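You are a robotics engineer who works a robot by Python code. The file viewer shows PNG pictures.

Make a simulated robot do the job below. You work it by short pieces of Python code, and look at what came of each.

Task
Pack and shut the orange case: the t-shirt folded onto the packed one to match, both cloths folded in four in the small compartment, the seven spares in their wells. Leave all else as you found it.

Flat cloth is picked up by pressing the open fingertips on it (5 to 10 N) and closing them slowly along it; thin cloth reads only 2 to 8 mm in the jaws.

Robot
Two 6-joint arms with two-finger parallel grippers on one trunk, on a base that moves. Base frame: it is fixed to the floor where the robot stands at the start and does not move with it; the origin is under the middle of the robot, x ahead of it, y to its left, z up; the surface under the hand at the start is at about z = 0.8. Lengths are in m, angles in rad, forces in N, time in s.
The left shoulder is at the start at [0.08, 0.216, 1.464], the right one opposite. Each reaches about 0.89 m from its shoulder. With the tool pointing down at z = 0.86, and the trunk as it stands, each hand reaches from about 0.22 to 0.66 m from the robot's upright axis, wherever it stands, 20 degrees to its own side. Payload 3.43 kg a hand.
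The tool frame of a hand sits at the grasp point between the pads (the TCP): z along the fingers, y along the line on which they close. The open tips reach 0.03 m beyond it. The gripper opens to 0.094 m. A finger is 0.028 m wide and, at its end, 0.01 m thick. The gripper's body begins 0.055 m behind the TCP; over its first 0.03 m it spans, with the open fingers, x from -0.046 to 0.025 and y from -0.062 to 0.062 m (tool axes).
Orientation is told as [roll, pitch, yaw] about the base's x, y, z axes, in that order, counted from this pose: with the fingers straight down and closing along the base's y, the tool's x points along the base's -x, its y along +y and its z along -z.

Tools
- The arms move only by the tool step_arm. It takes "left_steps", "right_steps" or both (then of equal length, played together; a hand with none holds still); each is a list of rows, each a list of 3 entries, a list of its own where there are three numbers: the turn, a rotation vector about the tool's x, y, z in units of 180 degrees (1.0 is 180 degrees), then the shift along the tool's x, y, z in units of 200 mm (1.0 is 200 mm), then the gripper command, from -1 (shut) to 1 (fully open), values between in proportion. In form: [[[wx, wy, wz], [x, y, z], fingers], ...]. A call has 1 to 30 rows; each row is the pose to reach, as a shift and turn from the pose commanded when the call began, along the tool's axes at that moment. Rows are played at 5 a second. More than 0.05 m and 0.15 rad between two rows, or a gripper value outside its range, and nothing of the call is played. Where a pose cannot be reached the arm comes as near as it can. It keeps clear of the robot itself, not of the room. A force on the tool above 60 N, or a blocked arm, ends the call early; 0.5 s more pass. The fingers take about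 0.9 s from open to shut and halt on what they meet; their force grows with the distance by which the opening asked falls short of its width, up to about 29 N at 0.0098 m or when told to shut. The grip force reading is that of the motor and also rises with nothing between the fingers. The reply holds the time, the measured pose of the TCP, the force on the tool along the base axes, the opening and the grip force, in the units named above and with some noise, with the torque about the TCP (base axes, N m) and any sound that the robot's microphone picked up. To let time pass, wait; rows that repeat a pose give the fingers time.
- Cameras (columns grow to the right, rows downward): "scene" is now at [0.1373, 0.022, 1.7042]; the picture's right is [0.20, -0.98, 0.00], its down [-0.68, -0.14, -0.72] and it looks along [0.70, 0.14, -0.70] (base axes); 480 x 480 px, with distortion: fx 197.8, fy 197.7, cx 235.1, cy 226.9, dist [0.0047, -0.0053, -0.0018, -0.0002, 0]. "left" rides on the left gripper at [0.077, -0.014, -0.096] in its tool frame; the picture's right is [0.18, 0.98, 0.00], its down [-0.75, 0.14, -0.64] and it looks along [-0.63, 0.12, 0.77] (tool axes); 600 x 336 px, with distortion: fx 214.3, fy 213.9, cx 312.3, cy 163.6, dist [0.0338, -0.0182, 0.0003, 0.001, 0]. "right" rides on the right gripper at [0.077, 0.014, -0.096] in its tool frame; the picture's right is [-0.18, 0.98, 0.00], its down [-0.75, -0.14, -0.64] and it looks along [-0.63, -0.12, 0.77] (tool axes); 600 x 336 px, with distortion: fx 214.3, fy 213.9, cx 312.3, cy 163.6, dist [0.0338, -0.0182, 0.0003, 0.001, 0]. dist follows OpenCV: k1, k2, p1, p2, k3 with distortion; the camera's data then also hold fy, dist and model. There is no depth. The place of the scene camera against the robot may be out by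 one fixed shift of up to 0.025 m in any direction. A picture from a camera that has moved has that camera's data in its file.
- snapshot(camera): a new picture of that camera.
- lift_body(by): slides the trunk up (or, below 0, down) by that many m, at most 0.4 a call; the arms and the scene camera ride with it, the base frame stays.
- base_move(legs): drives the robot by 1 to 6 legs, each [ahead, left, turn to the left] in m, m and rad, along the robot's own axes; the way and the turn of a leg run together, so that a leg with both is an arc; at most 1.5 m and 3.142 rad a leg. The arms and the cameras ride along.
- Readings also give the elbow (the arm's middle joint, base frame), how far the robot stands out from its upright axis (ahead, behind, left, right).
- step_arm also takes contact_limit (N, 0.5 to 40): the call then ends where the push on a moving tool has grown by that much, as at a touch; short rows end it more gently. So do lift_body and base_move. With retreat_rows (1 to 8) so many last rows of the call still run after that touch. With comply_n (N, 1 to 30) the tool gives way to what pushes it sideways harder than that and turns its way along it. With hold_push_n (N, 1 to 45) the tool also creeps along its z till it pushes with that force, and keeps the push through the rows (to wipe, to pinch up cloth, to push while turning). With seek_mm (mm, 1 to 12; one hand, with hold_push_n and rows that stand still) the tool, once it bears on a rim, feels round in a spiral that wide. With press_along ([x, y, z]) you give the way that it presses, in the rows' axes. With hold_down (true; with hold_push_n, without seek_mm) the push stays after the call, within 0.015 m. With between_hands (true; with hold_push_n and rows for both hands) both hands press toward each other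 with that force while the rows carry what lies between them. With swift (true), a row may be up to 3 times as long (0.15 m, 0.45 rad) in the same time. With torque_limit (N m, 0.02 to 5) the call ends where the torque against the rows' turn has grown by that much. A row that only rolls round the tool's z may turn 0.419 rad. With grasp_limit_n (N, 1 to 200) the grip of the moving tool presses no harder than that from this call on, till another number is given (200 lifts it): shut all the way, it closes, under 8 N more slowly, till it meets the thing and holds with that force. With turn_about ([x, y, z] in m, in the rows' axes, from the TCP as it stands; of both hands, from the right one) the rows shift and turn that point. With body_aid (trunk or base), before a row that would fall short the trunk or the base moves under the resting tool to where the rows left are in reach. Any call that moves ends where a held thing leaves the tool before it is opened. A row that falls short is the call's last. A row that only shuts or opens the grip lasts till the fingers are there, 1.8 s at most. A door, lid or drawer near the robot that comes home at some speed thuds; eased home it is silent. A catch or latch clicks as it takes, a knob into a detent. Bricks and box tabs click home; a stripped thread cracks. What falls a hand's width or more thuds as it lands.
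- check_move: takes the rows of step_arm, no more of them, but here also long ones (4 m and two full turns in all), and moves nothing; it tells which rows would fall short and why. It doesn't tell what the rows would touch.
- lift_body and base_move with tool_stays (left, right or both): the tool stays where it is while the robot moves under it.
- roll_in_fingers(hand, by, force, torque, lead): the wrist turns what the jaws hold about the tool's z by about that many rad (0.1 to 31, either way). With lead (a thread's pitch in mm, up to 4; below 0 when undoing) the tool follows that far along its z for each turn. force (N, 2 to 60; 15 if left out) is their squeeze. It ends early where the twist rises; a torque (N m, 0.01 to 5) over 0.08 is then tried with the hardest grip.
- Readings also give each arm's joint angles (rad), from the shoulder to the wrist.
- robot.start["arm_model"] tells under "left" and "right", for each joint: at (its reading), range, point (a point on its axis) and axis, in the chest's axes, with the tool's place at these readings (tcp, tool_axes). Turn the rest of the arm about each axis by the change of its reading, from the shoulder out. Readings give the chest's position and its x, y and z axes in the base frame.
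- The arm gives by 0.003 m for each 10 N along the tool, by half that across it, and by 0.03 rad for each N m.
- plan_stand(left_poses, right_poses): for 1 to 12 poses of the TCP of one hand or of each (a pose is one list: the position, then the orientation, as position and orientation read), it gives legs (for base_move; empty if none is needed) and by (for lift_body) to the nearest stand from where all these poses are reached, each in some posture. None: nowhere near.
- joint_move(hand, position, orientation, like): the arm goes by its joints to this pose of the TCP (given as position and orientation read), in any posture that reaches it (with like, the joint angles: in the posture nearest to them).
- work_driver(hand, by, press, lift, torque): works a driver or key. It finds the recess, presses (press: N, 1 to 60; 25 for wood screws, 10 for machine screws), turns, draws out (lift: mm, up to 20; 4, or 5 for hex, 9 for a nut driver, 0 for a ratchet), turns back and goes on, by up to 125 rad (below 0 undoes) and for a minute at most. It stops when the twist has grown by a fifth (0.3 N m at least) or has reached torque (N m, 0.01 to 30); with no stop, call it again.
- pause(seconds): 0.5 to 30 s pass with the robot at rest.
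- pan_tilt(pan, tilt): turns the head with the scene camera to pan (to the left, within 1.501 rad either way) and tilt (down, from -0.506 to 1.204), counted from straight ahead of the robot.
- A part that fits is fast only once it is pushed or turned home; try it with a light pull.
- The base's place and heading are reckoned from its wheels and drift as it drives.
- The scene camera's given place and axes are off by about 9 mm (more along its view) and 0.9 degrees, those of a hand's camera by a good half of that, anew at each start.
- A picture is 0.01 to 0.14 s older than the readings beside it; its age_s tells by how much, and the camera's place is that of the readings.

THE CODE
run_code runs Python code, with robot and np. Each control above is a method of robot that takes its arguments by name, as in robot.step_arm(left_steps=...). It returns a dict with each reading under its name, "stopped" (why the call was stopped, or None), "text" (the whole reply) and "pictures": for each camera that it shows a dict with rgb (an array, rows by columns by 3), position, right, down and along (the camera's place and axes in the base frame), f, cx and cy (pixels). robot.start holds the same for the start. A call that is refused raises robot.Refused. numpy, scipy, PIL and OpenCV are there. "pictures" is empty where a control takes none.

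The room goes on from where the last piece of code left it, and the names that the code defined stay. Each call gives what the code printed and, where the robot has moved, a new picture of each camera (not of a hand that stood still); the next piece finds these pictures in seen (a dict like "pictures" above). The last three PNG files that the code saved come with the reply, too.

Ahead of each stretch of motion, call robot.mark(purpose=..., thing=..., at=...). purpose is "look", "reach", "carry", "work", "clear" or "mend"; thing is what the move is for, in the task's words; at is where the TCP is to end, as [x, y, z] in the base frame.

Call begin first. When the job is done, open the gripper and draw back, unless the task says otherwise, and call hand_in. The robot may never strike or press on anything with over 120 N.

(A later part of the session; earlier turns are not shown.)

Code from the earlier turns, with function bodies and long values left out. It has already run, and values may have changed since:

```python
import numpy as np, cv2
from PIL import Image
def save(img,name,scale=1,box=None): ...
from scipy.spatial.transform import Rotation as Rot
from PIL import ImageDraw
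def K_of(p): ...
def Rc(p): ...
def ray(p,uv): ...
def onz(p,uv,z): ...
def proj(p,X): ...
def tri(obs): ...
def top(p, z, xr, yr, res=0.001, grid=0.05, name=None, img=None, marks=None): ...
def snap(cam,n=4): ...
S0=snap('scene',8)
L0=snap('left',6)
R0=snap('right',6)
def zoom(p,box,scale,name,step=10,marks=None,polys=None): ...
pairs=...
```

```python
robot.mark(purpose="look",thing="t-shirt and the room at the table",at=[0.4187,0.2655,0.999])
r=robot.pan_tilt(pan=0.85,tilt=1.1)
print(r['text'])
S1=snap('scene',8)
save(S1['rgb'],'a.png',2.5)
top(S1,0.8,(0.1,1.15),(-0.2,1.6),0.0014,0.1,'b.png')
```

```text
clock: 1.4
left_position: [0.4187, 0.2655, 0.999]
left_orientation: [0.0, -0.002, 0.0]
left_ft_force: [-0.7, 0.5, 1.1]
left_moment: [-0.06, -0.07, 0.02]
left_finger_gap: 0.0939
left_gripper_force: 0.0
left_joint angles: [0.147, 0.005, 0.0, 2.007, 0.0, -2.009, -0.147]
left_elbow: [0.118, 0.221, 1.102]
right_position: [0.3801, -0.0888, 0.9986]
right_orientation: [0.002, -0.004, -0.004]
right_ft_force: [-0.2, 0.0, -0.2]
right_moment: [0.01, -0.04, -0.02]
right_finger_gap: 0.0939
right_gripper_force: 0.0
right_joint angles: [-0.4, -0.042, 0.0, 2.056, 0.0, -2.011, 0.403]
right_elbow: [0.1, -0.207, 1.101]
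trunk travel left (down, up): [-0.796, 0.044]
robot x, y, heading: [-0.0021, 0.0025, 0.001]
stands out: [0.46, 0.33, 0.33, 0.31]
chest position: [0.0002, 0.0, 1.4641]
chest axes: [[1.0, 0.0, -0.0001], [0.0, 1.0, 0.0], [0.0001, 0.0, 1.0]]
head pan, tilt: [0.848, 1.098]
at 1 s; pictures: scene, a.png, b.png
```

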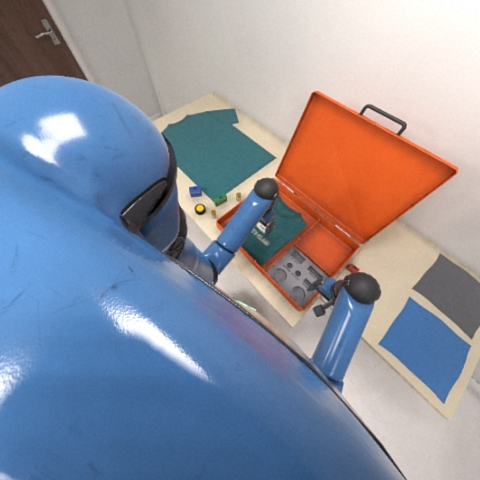

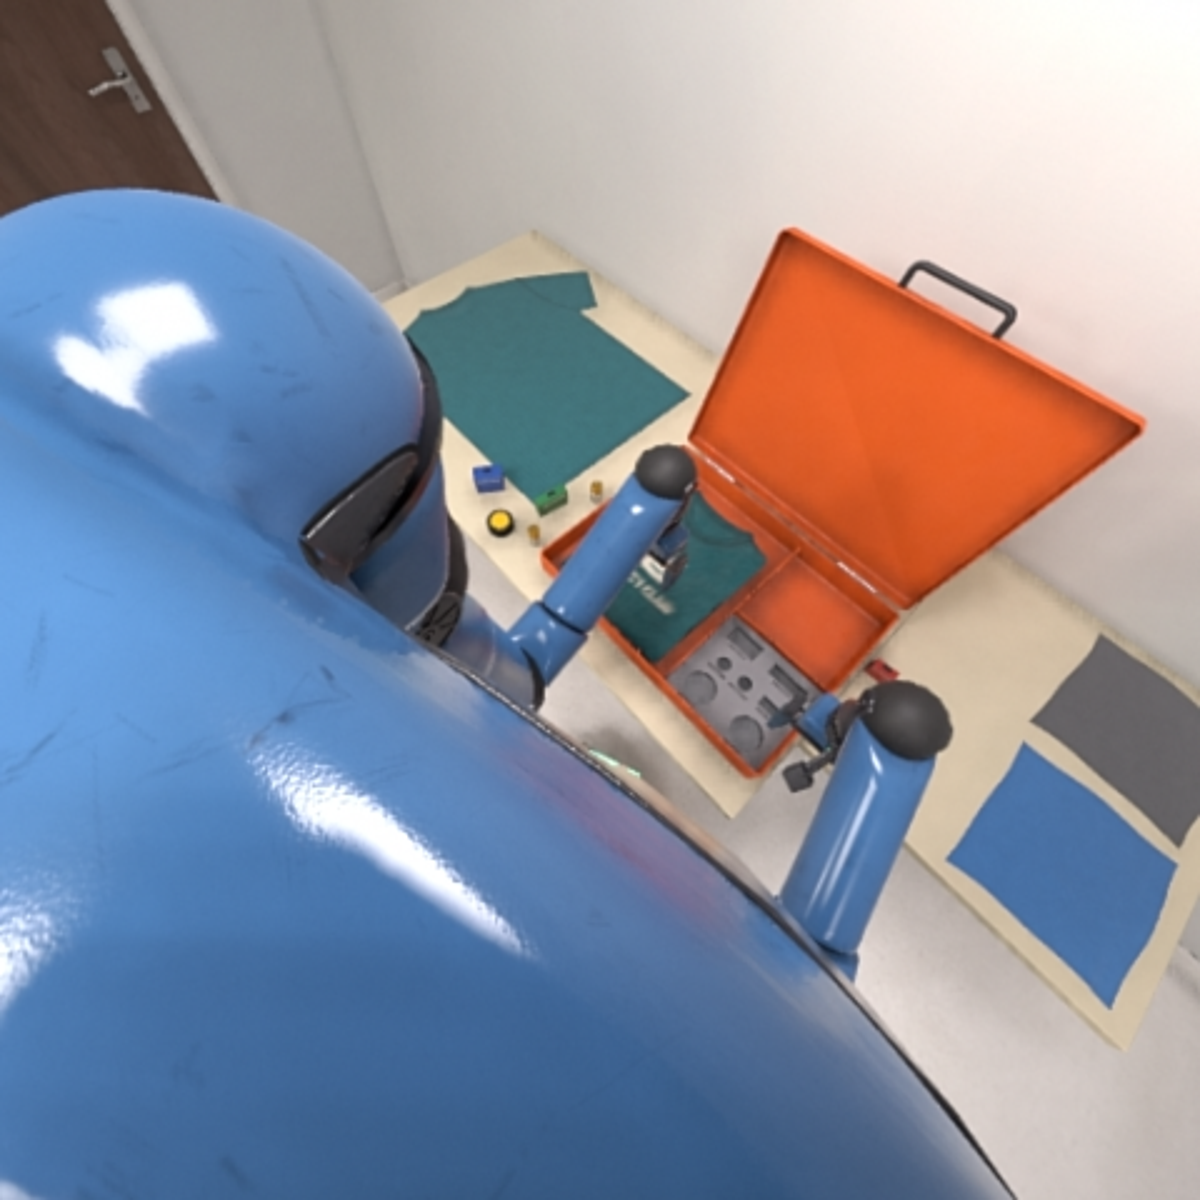

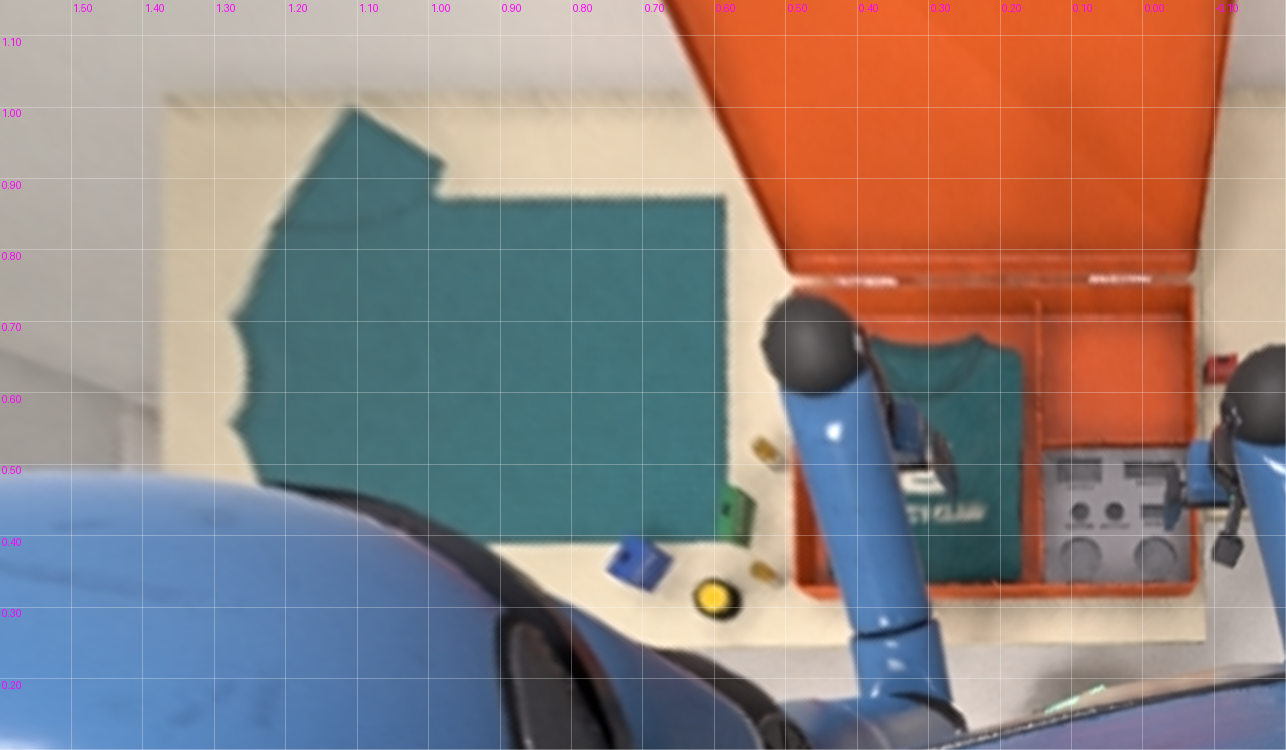

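```python
print(S1['position'],S1['along'])
zoom(S0,(150,370,330,480),7,'a.png')
zoom(S1,(190,250,330,360),8,'b.png')
R0m=np.array([[-1,0,0],[0,1,0],[0,0,-1.]])
def Rof(o): return Rot.from_euler('xyz',o).as_matrix()@R0m
def oof(R): return Rot.from_matrix(R@R0m.T).as_euler('xyz')
def row(p0,R0_,p,R,g):
    w=Rot.from_matrix(R0_.T@R).as_rotvec()/np.pi
    t=R0_.T@(np.array(p)-np.array(p0))/0.2
    return [[float(a) for a in w],[float(a) for a in t],float(g)]
st=r
p0=np.array(st['left_position']);Rl=Rof(st['left_orientation'])
for tgt in [(0.3,0.1,0.9),(0.2,0.05,0.9),(0.12,0.05,0.9),(0.05,0.05,0.88)]:
    c=robot.check_move(left_steps=[row(p0,Rl,tgt,Rl,1)])
    print(tgt,c['text'])
print(c.keys())
print(robot.plan_stand(left_poses=[[0.97,1.04,0.83,0,0,0],[0.62,1.04,0.83,0,0,0]],right_poses=[[0.885,0.59,0.83,0,0,0]]))
```

```text
[0.0835 0.0603 1.6728] [ 0.3012  0.3415 -0.8903]
(0.3, 0.1, 0.9) every row is in reach
(0.2, 0.05, 0.9) every row is in reach
(0.12, 0.05, 0.9) left hand would fall short: row 1 (row 1: the arm would meet the robot's body; short by 0.101 m and 0.0 rad; no clear posture reaches the last pose from here; it does with the base -0.1 m ahead and 0.0 to the left; with body_aid the robot looks for a place from which the rows are in reach)
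(0.05, 0.05, 0.88) left hand would fall short: row 1 (row 1: the arm would meet the robot's body; short by 0.174 m and 0.0 rad; no clear posture reaches the last pose from here; it does with the base -0.2 m ahead and 0.0 to the left; with body_aid the robot looks for a place from which the rows are in reach)
dict_keys(['stopped', 'text', 'left hand would fall short', 'pictures'])
{'stopped': None, 'text': 'legs: None\nby: None', 'legs': None, 'by': None, 'pictures': {}}
at 1 s; pictures: scene, a.png, b.png
```

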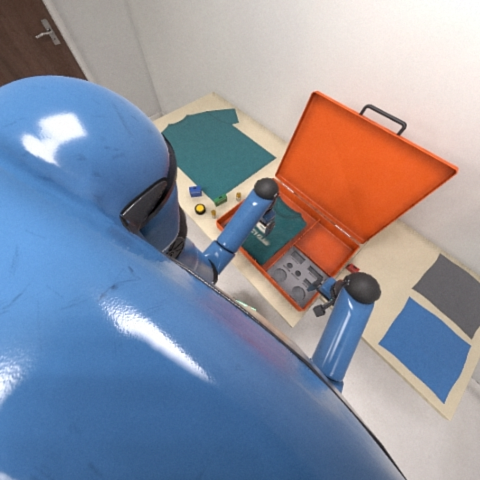

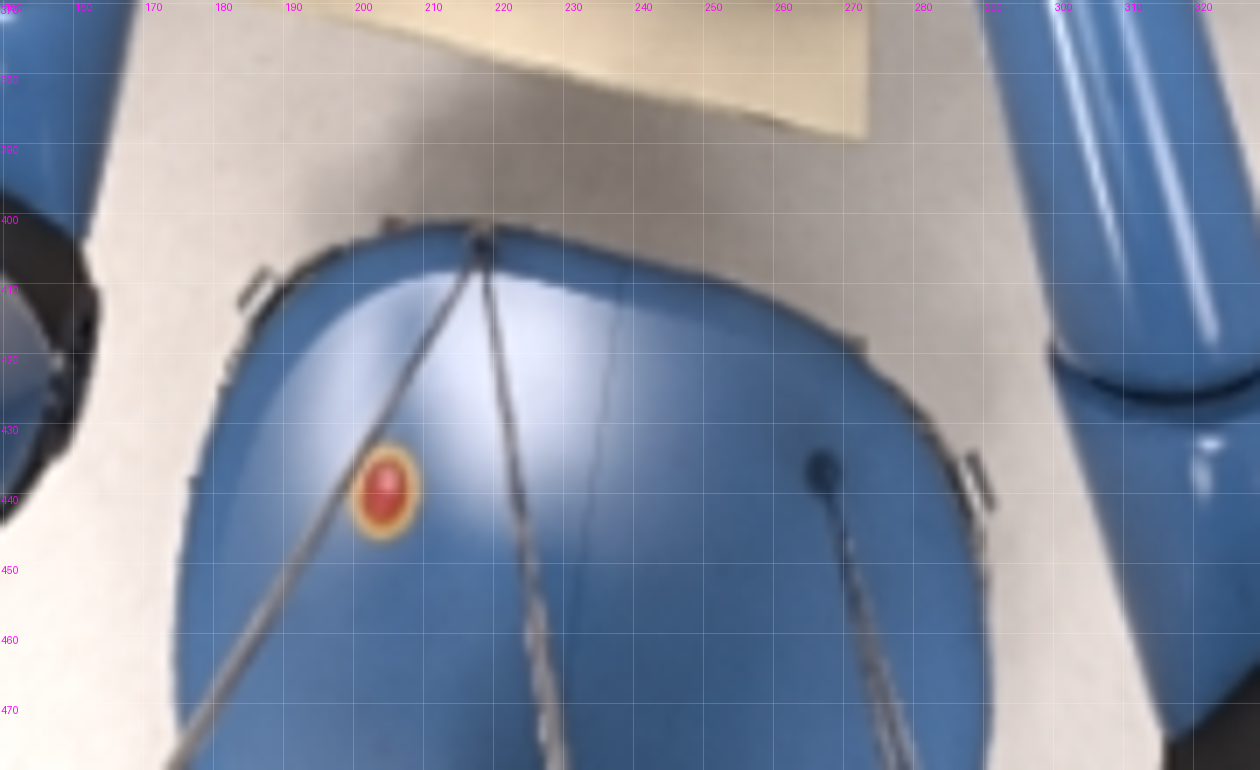

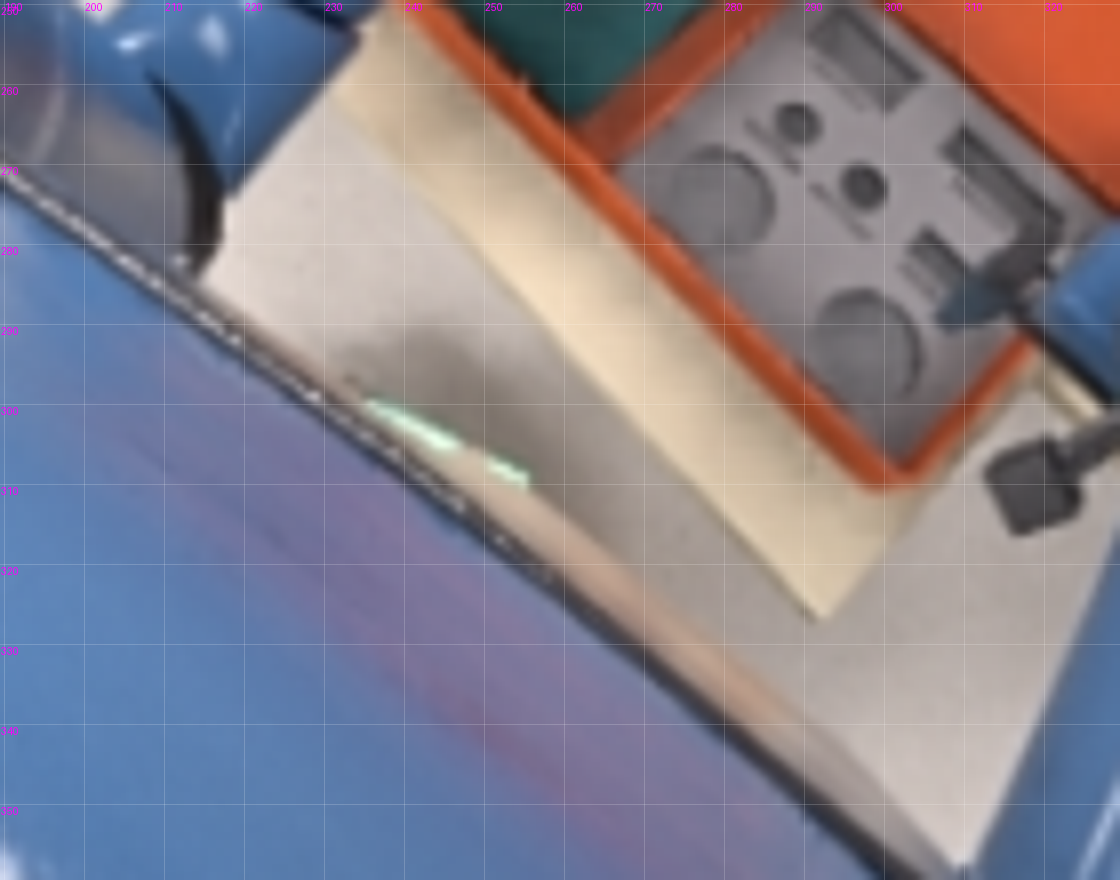

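```python
def chk(hand,poses,st):
    p0=np.array(st[hand+'_position']);R_=Rof(st[hand+'_orientation'])
    return robot.check_move(**{hand+'_steps':[row(p0,R_,p,R,1) for p,R in poses]})['text']
# tool pointing down and back: pitch positive -> z axis toward -x
for z in [0.75,0.85,0.95,1.05]:
  for pitch in [1.2]:
    R=Rof([0,pitch,0]); 
    out=[]
    for x in [0.15,0.1,0.05,0,-0.05,-0.1,-0.15]:
        t=chk('left',[((0.3,0.1,z),R),((x,0.03,z),R)],st)
        out.append((x,t[:150]))
    print(z,R[:,2]);[print('   ',o) for o in out]
```

```text
0.75 [-0.932   0.     -0.3624]
    (0.15, 'left hand would fall short: row 1, 2 (row 1: joint 5 at its end (1 is at the shoulder); short by 0.308 m and 1.152 rad; the last pose is in reach with')
    (0.1, 'left hand would fall short: row 1, 2 (row 1: joint 5 at its end (1 is at the shoulder); short by 0.308 m and 1.152 rad; no clear posture reaches the l')
    (0.05, 'left hand would fall short: row 1, 2 (row 1: joint 5 at its end (1 is at the shoulder); short by 0.308 m and 1.152 rad; no clear posture reaches the l')
    (0, 'left hand would fall short: row 1, 2 (row 1: joint 5 at its end (1 is at the shoulder); short by 0.308 m and 1.152 rad; no clear posture reaches the l')
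    (-0.05, 'left hand would fall short: row 1, 2 (row 1: joint 5 at its end (1 is at the shoulder); short by 0.308 m and 1.152 rad; no clear posture reaches the l')
    (-0.1, 'left hand would fall short: row 1, 2 (row 1: joint 5 at its end (1 is at the shoulder); short by 0.308 m and 1.152 rad; no clear posture reaches the l')
    (-0.15, 'left hand would fall short: row 1, 2 (row 1: joint 5 at its end (1 is at the shoulder); short by 0.308 m and 1.152 rad; no clear posture reaches the l')
0.85 [-0.932   0.     -0.3624]
    (0.15, 'left hand would fall short: row 1, 2 (row 1: joint 5 at its end (1 is at the shoulder); short by 0.248 m and 1.187 rad; the last pose is in reach with')
    (0.1, 'left hand would fall short: row 1, 2 (row 1: joint 5 at its end (1 is at the shoulder); short by 0.248 m and 1.187 rad; no clear posture reaches the l')
    (0.05, 'left hand would fall short: row 1, 2 (row 1: joint 5 at its end (1 is at the shoulder); short by 0.248 m and 1.187 rad; no clear posture reaches the l')
    (0, 'left hand would fall short: row 1, 2 (row 1: joint 5 at its end (1 is at the shoulder); short by 0.248 m and 1.187 rad; no clear posture reaches the l')
    (-0.05, 'left hand would fall short: row 1, 2 (row 1: joint 5 at its end (1 is at the shoulder); short by 0.248 m and 1.187 rad; no clear posture reaches the l')
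    (-0.1, 'left hand would fall short: row 1, 2 (row 1: joint 5 at its end (1 is at the shoulder); short by 0.248 m and 1.187 rad; no clear posture reaches the l')
    (-0.15, 'left hand would fall short: row 1, 2 (row 1: joint 5 at its end (1 is at the shoulder); short by 0.248 m and 1.187 rad; no clear posture reaches the l')
0.95 [-0.932   0.     -0.3624]
    (0.15, 'left hand would fall short: row 1, 2 (row 1: joint 5 at its end (1 is at the shoulder); short by 0.208 m and 1.187 rad; the last pose is in reach with')
    (0.1, 'left hand would fall short: row 1, 2 (row 1: joint 5 at its end (1 is at the shoulder); short by 0.208 m and 1.187 rad; no clear posture reaches the l')
    (0.05, 'left hand would fall short: row 1, 2 (row 1: joint 5 at its end (1 is at the shoulder); short by 0.208 m and 1.187 rad; no clear posture reaches the l')
    (0, 'left hand would fall short: row 1, 2 (row 1: joint 5 at its end (1 is at the shoulder); short by 0.208 m and 1.187 rad; no clear posture reaches the l')
    (-0.05, 'left hand would fall short: row 1, 2 (row 1: joint 5 at its end (1 is at the shoulder); short by 0.208 m and 1.187 rad; no clear posture reaches the l')
    (-0.1, 'left hand would fall short: row 1, 2 (row 1: joint 5 at its end (1 is at the shoulder); short by 0.208 m and 1.187 rad; no clear posture reaches the l')
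    (-0.15, 'left hand would fall short: row 1, 2 (row 1: joint 5 at its end (1 is at the shoulder); short by 0.208 m and 1.187 rad; no clear posture reaches the l')
1.05 [-0.932   0.     -0.3624]
    (0.15, 'left hand would fall short: row 1, 2 (row 1: joint 5 at its end (1 is at the shoulder); short by 0.209 m and 1.187 rad; the last pose is in reach with')
    (0.1, 'left hand would fall short: row 1, 2 (row 1: joint 5 at its end (1 is at the shoulder); short by 0.209 m and 1.187 rad; no clear posture reaches the l')
    (0.05, 'left hand would fall short: row 1, 2 (row 1: joint 5 at its end (1 is at the shoulder); short by 0.209 m and 1.187 rad; no clear posture reaches the l')
    (0, 'left hand would fall short: row 1, 2 (row 1: joint 5 at its end (1 is at the shoulder); short by 0.209 m and 1.187 rad; no clear posture reaches the l')
    (-0.05, 'left hand would fall short: row 1, 2 (row 1: joint 5 at its end (1 is at the shoulder); short by 0.209 m and 1.187 rad; no clear posture reaches the l')
    (-0.1, 'left hand would fall short: row 1, 2 (row 1: joint 5 at its end (1 is at the shoulder); short by 0.209 m and 1.187 rad; no clear posture reaches the l')
    (-0.15, 'left hand would fall short: row 1, 2 (row 1: joint 5 at its end (1 is at the shoulder); short by 0.209 m and 1.187 rad; no clear posture reaches the l')
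at 1 s; pictures: scene
```

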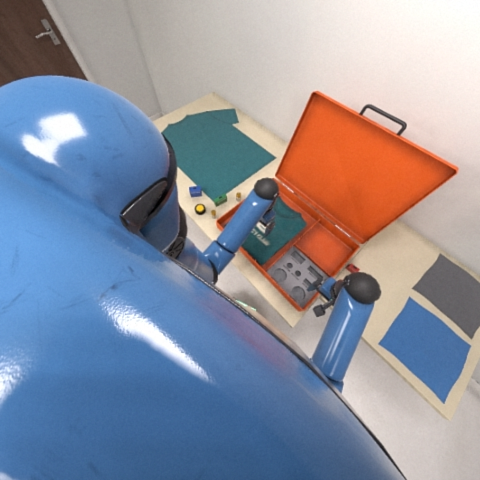

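```python
from scipy.optimize import least_squares
AM=robot.start['arm_model']
def fk(hand,q,full=False):
    m=AM[hand];R=np.eye(3);t=np.zeros(3);pts=[]
    for i in range(7):
        a=np.array(m['axis'][i]);p=np.array(m['point'][i])
        pts.append(R@p+t)
        if np.linalg.norm(a)<.5: continue
        Ri=Rot.from_rotvec(a/np.linalg.norm(a)*(q[i]-m['at'][i])).as_matrix()
        t=R@(p-Ri@p)+t;R=R@Ri
    P=R@np.array(m['tcp'])+t;T=R@np.array(m['tool_axes']).T
    return (P,T,pts) if full else (P,T)
idx=[0,1,3,4,5,6]
def ik(hand,p,R,q0=None):
    # p,R in chest frame
    m=AM[hand];lo=np.array(m['range'])[idx,0];hi=np.array(m['range'])[idx,1]
    q0=np.array(m['at'] if q0 is None else q0)[idx]
    def f(x):
        q=np.zeros(7);q[idx]=x;P,T=fk(hand,q)
        return np.r_[P-p,0.3*Rot.from_matrix(T@R.T).as_rotvec()]
    s=least_squares(f,np.clip(q0,lo+1e-3,hi-1e-3),bounds=(lo,hi),xtol=1e-6,ftol=1e-8)
    q=np.zeros(7);q[idx]=s.x
    return q,np.linalg.norm(s.fun)
print(fk('left',st['left_joint angles']),Rof(st['left_orientation']))
for z in [0.62,0.68,0.75,0.82,0.9]:
    R=Rof([0,0,0]);print(z)
    for x in [0.15,0.1,0.05,0]:
        q,e=ik('left',np.array([x,0.05,z-1.464]),R)
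        t=chk('left',[((0.25,0.1,z),R),((x,0.05,z),R)],st)
        print('  ',x,round(e,3),np.round(q,2),t[26:130])
```

```text
(array([ 0.4186,  0.2658, -0.4647]), array([[-1.    ,  0.    ,  0.0033],
       [ 0.    ,  1.    ,  0.0005],
       [-0.0033,  0.0005, -1.    ]])) [[-1.     0.     0.002]
 [ 0.     1.     0.   ]
 [-0.002  0.    -1.   ]]
0.62
   0.15 0.0 [-1.17 -0.05  0.    0.7   0.   -0.65  1.17] : row 2 (row 2: the arm would meet the robot's body; short by 0.054 m and 0.0 rad; no clear posture reac
   0.1 0.0 [-1.45 -0.09  0.    0.74  0.   -0.65  1.45] : row 2 (row 2: the arm would meet the robot's body; short by 0.104 m and 0.0 rad; no clear posture reac
   0.05 0.0 [-1.75 -0.09  0.    0.74  0.   -0.65  1.75] : row 2 (row 2: the arm would meet the robot's body; short by 0.153 m and 0.0 rad; no clear posture reac
   0 0.023 [-1.87 -0.05  0.    0.7   0.07 -0.65  1.81] : row 2 (row 2: the arm would meet the robot's body; short by 0.203 m and 0.0 rad; no clear posture reac
0.68
   0.15 0.0 [-1.17 -0.25  0.    1.18  0.   -0.93  1.17] : row 2 (row 2: the arm would meet the robot's body; short by 0.054 m and 0.0 rad; no clear posture reac
   0.1 0.0 [-1.45 -0.28  0.    1.2   0.   -0.92  1.45] : row 2 (row 2: the arm would meet the robot's body; short by 0.104 m and 0.0 rad; no clear posture reac
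   0.05 0.0 [-1.75 -0.28  0.    1.2   0.   -0.93  1.75] : row 2 (row 2: the arm would meet the robot's body; short by 0.153 m and 0.0 rad; no clear posture reac
   0 0.023 [-1.87 -0.24  0.    1.18  0.05 -0.93  1.84] : row 2 (row 2: the arm would meet the robot's body; short by 0.203 m and 0.0 rad; no clear posture reac
0.75
   0.15 0.0 [-1.17 -0.37  0.    1.54  0.   -1.17  1.17] : row 2 (row 2: the arm would meet the robot's body; short by 0.054 m and 0.0 rad; no clear posture reac
   0.1 0.0 [-1.45 -0.41  0.    1.56  0.   -1.16  1.45] : row 2 (row 2: the arm would meet the robot's body; short by 0.104 m and 0.0 rad; no clear posture reac
   0.05 0.0 [-1.75 -0.4   0.    1.56  0.   -1.16  1.75] : row 2 (row 2: the arm would meet the robot's body; short by 0.153 m and 0.0 rad; no clear posture reac
   0 0.023 [-1.87 -0.37  0.    1.54  0.05 -1.17  1.85] : row 2 (row 2: the arm would meet the robot's body; short by 0.203 m and 0.0 rad; no clear posture reac
0.82
   0.15 0.0 [-1.17 -0.45  0.    1.83  0.   -1.38  1.17] : row 2 (row 2: the arm would meet the robot's body; short by 0.054 m and 0.0 rad; no clear posture reac
   0.1 0.0 [-1.45 -0.49  0.    1.85  0.   -1.36  1.45] : row 2 (row 2: the arm would meet the robot's body; short by 0.105 m and 0.0 rad; no clear posture reac
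   0.05 0.0 [-1.75 -0.48  0.    1.85  0.   -1.37  1.75] : row 2 (row 2: the arm would meet the robot's body; short by 0.153 m and 0.0 rad; no clear posture reac
   0 0.023 [-1.87 -0.45  0.    1.83  0.04 -1.38  1.86] : row 2 (row 2: the arm would meet the robot's body; short by 0.203 m and 0.0 rad; no clear posture reac
0.9
   0.15 0.0 [-1.17 -0.49  0.    2.11  0.   -1.62  1.17] : row 2 (row 2: the arm would meet the robot's body; short by 0.054 m and 0.0 rad; no clear posture reac
   0.1 0.0 [-1.45 -0.53  0.    2.13  0.   -1.6   1.45] : row 2 (row 2: the arm would meet the robot's body; short by 0.105 m and 0.0 rad; no clear posture reac
   0.05 0.0 [-1.75 -0.53  0.    2.13  0.   -1.6   1.75] : row 2 (row 2: the arm would meet the robot's body; short by 0.153 m and 0.0 rad; no clear posture reac
   0 0.023 [-1.87 -0.49  0.    2.11  0.04 -1.62  1.87] : row 2 (row 2: the arm would meet the robot's body; short by 0.203 m and 0.0 rad; no clear posture reac
at 1 s; pictures: scene
```

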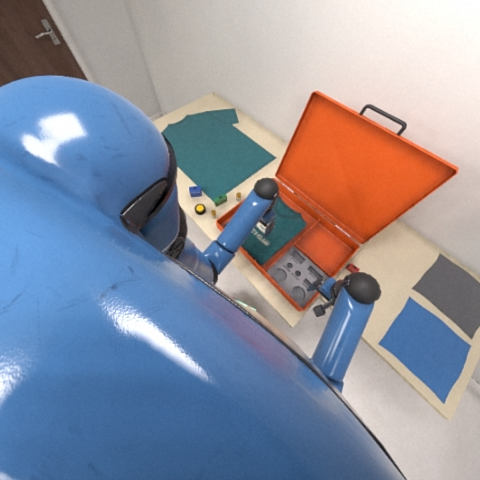

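```python
zoom(S0,(0,195,180,345),7,'a.png')
zoom(S1,(150,85,340,320),5,'b.png')
zoom(S1,(340,240,480,430),6,'c.png')
```

```text
at 1 s; pictures: a.png, b.png, c.png
```

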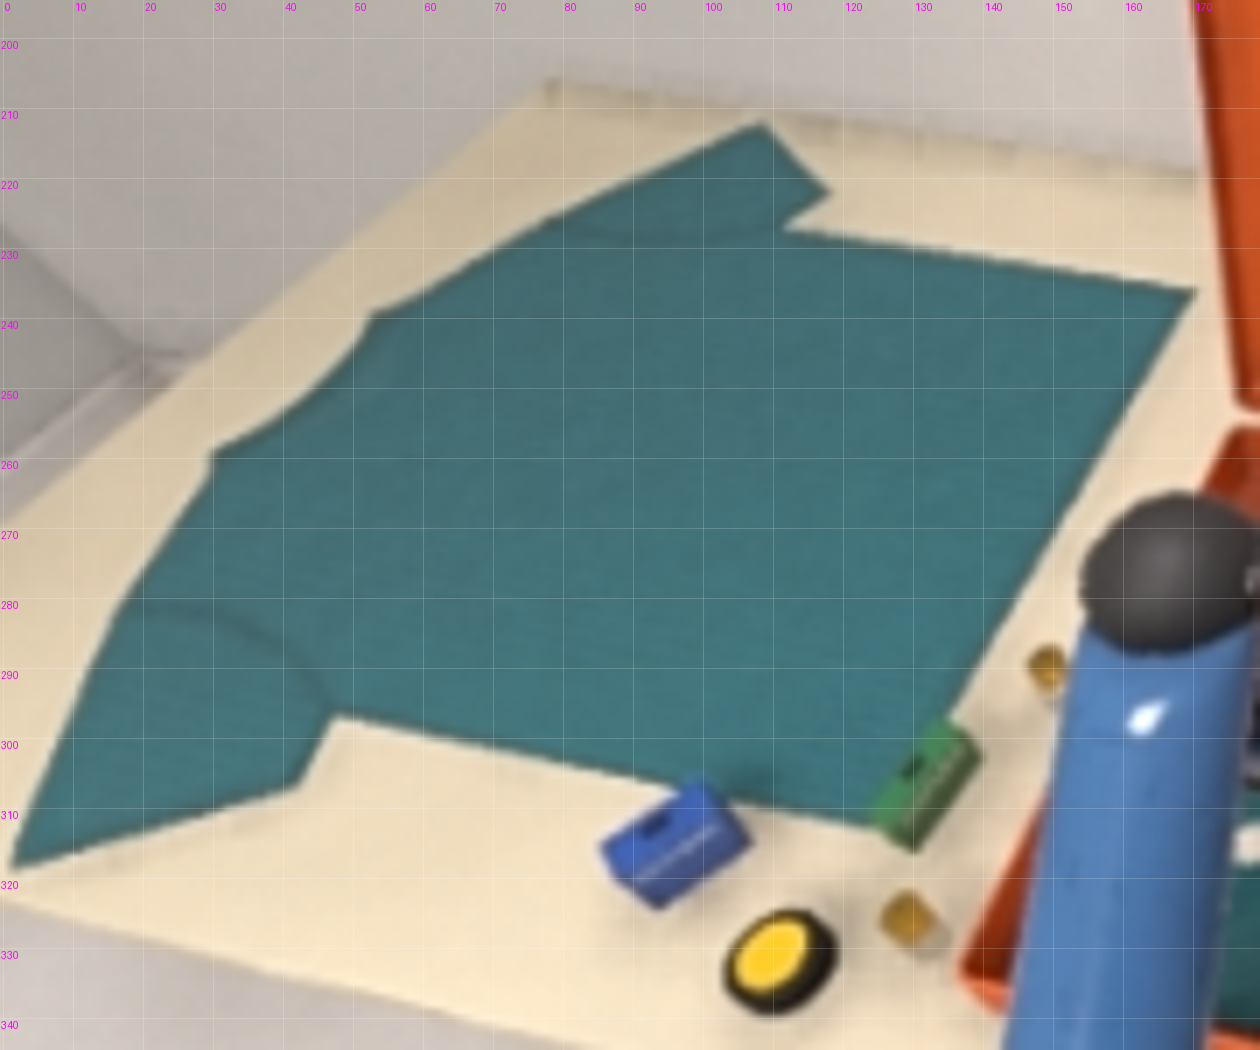

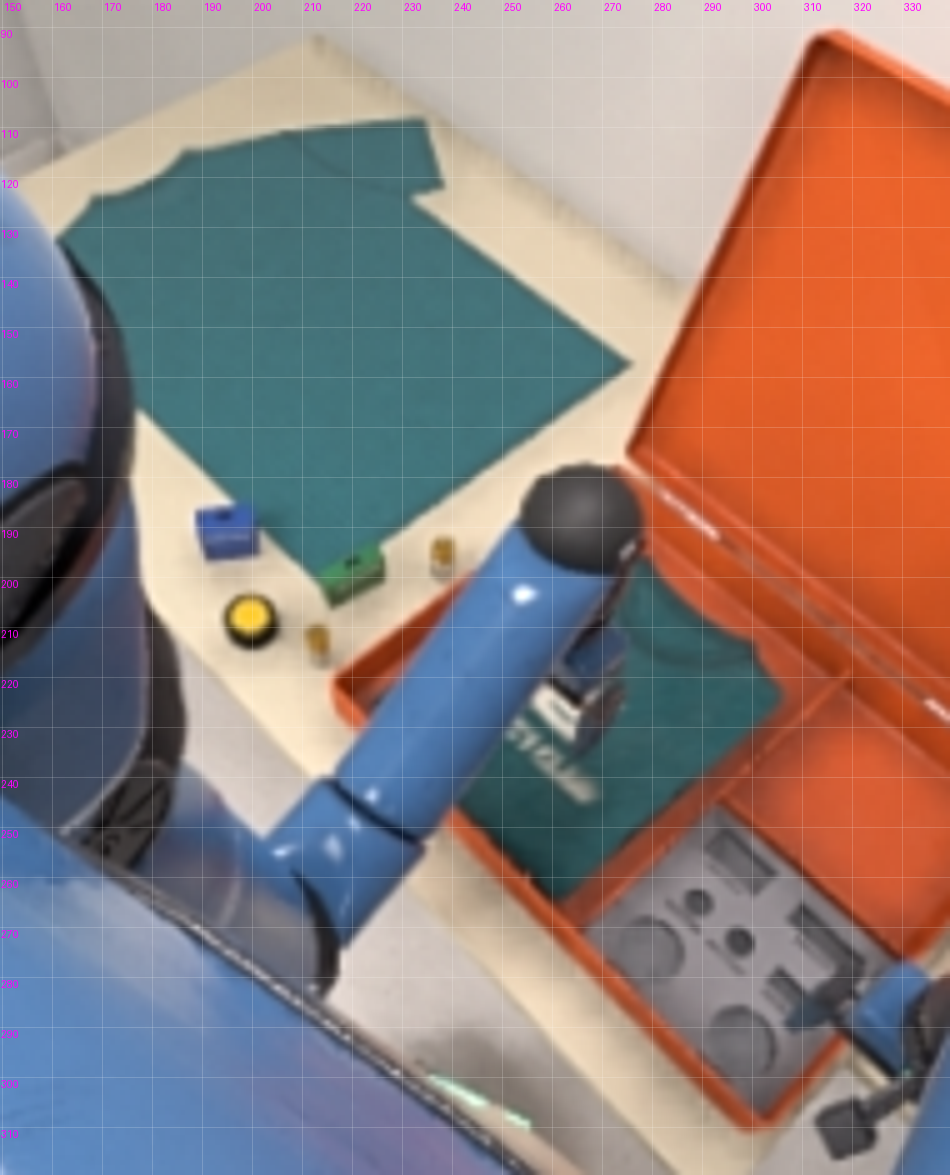

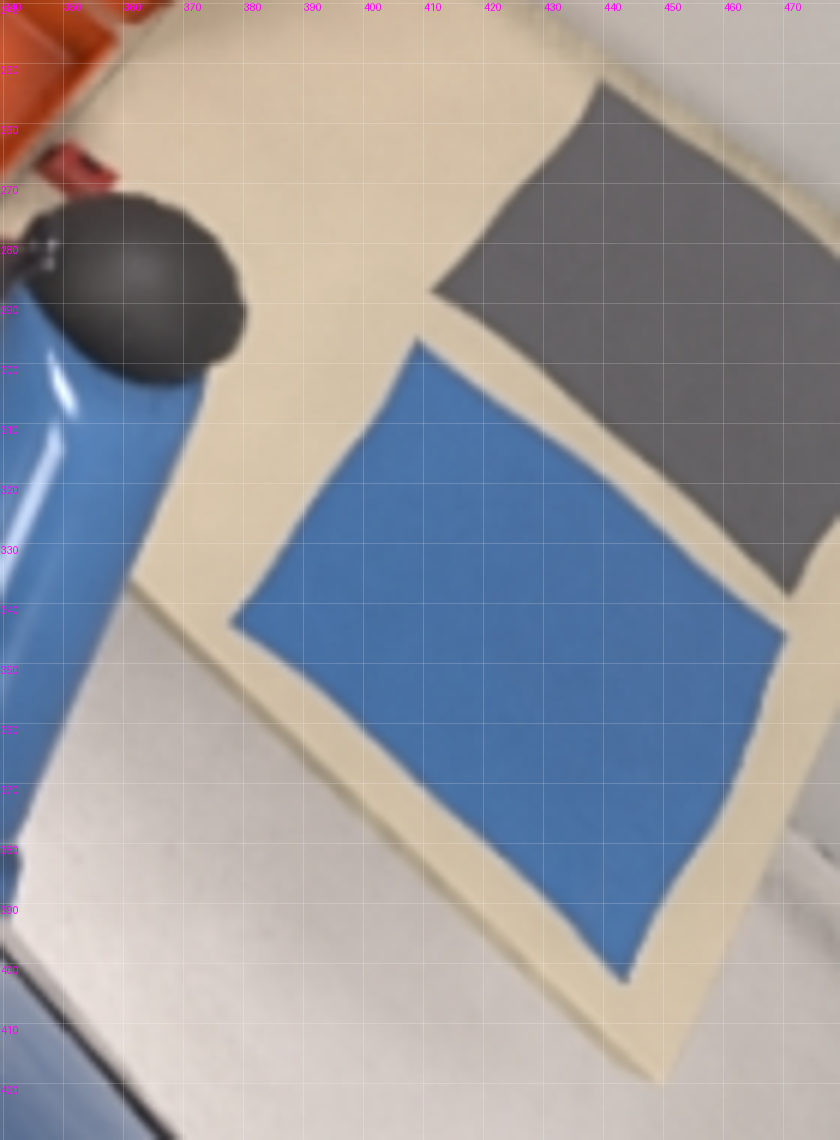

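```python
def toolpts(st,hand,pts):
    return np.array(st[hand+'_position'])+np.array(pts)@Rof(st[hand+'_orientation']).T
g=0.0939/2
tp=[[sx*0.014,sy*(g+t),0.03] for sx in(1,-1) for sy in (1,-1) for t in (0,0.01)]
zoom(L0,(170,95,450,235),5,'a.png',marks=proj(L0,toolpts(st,'left',tp)))
zoom(R0,(170,95,450,235),5,'b.png',marks=proj(R0,toolpts(st,'right',tp)))
print(proj(L0,toolpts(st,'left',tp)))
```

```text
[[384.5802 125.6624]
 [398.741  128.0165]
 [240.3824 101.0073]
 [223.4431  98.0368]
 [369.6121 157.9907]
 [382.2904 159.884 ]
 [241.5578 138.7086]
 [226.6705 136.4497]]
at 1 s; pictures: a.png, b.png
```

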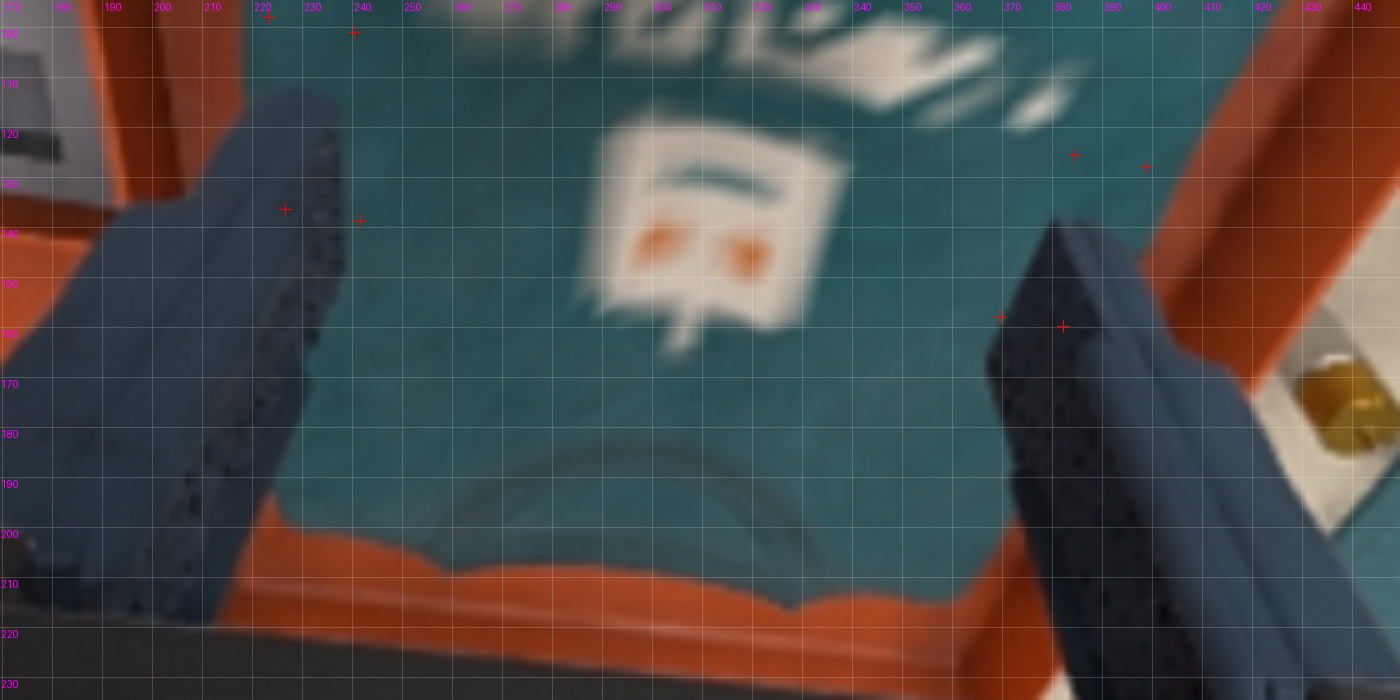

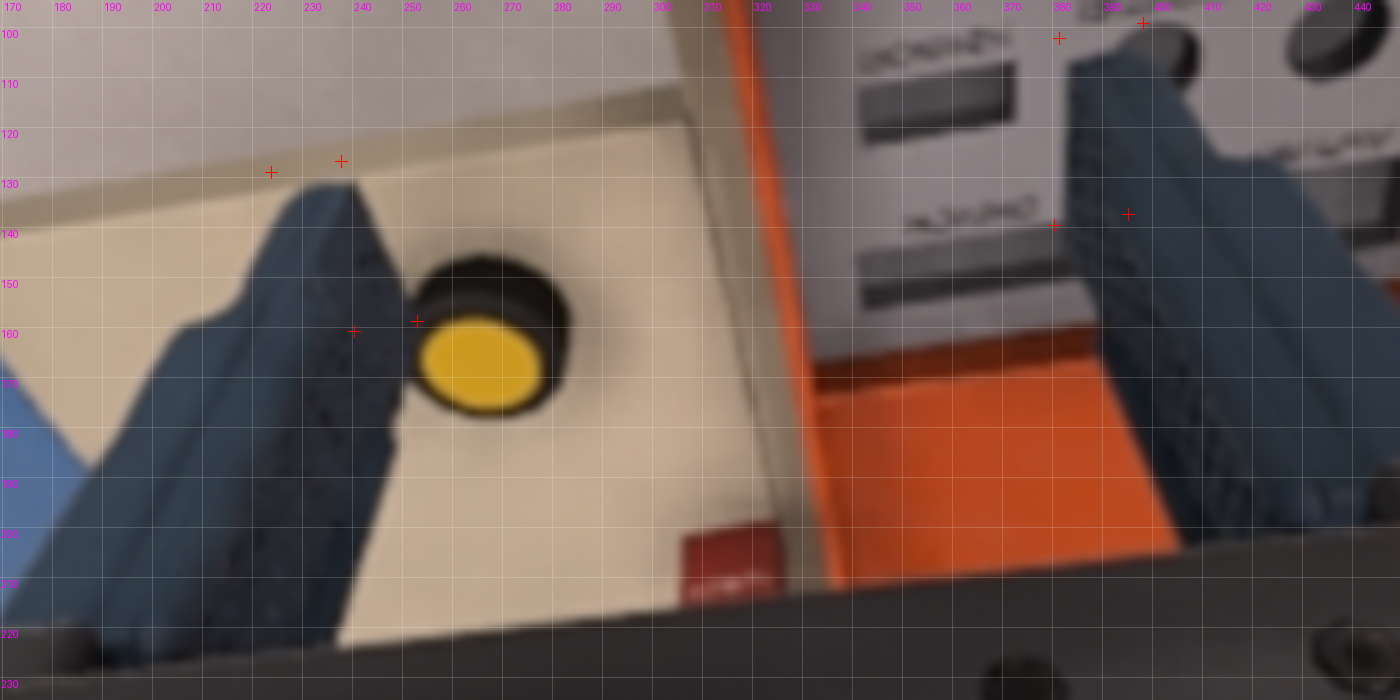

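```python
PIC={}
def reg(name,p,cam,stand,state):
    p=dict(p);p['cam']=cam;p['stand']=stand;p['state']={k:v for k,v in state.items() if k not in('pictures','arm_model')};PIC[name]=p
reg('S0',S0,'scene',0,robot.start);reg('S1',S1,'scene',0,st);reg('L0',L0,'left',0,robot.start);reg('R0',R0,'right',0,robot.start)
OBS=[] # (pic, point, uv, sigma)
ZG={}  # point -> z group
def ob(pt,zg=None,s=0.5,**kw):
    for k,uv in kw.items():
        OBS[:]=[o for o in OBS if not(o[0]==k and o[1]==pt)]
        OBS.append((k,pt,np.array(uv,float),s))
    if zg: ZG[pt]=zg
for k,(a,b) in pairs.items(): ob(k,'foam',0.35,L0=a,R0=b)
ob('motL',S0=(234.1,326.5),S1=(289.2,265.0),s=0.3)
ob('motR','foam',S0=(245.3,329.0),S1=(297.4,272.9),s=0.3);ob('motR',L0=(99,61.1))
ob('sh far tip','table',S0=(108.6,211.9),S1=(234.5,108.2),L0=(509,296.3))
ob('sh far cuff','table',S0=(118.3,222),S1=(238.6,122.2),L0=(492,283.8))
ob('sh far pit','table',S0=(110.8,227.3),S1=(231.3,124.2),L0=(509.5,277),s=0.8)
ob('sh far hem','table',S0=(170.7,235.7),S1=(276.2,157.4))
ob('sh neck f','table',S0=(52.8,239),S1=(186.2,114.4),s=0.7)
ob('sh neck n','table',S0=(29.7,259),S1=(167.8,123.5),s=0.7)
ob('sh near tip','table',S0=(0.8,318.6));ob('sh near cuff','table',S0=(42.3,306.9));ob('sh near pit','table',S0=(47,296.7))
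ob('bl nl','table',S0=(338.7,343.2),S1=(377.4,343.2),R0=(162.3,155.8))
ob('bl nr','table',S0=(405.6,354.5),S1=(443.8,403.6),R0=(40,178.7))
ob('bl fr','table',S0=(383.3,294.7),S1=(470.7,345.3),R0=(136,249.6))
ob('bl fl','table',S0=(329.3,286.6),S1=(408.8,295.7))
ob('gr nl','table',S0=(326.3,279.4),S1=(411,287.9));ob('gr nr','table',S0=(380,290.1),S1=(471.2,339.2));ob('gr fl','table',S0=(323,242.8),S1=(439.6,252.6));ob('gr fr','table',S0=(368.5,250.8))
ob('tab nr','table0',S0=(273.3,389.6),S1=(292.5,327.3))
ob('tab2 nr','table0',S0=(418.3,364.6),R0=(12.5,170),s=0.8)
ob('tab fl','table0',S0=(78,205.3),S1=(213.3,91.3),L0=(565,300.5),s=1.0)
ob('wheel1 top',S0=(109.7,331),S1=(199.6,207.7))
# tool-fixed points: name, sign of y
TOBS=[('L0','tipn',1,(381,138.3)),('L0','tipn',-1,(237.3,114.3)),('R0','tipn',1,(383.2,107)),('R0','tipn',-1,(240.8,131.2)),
      ('L0','tipf',1,(366.6,166.5)),('L0','tipf',-1,(238.5,148)),('R0','tipf',1,(383,141)),('R0','tipf',-1,(251.5,160.5))]
zoom(L0,(160,225,460,285),5,'a.png');zoom(R0,(160,210,460,270),5,'b.png')
```

```text
at 1 s; pictures: a.png, b.png
```

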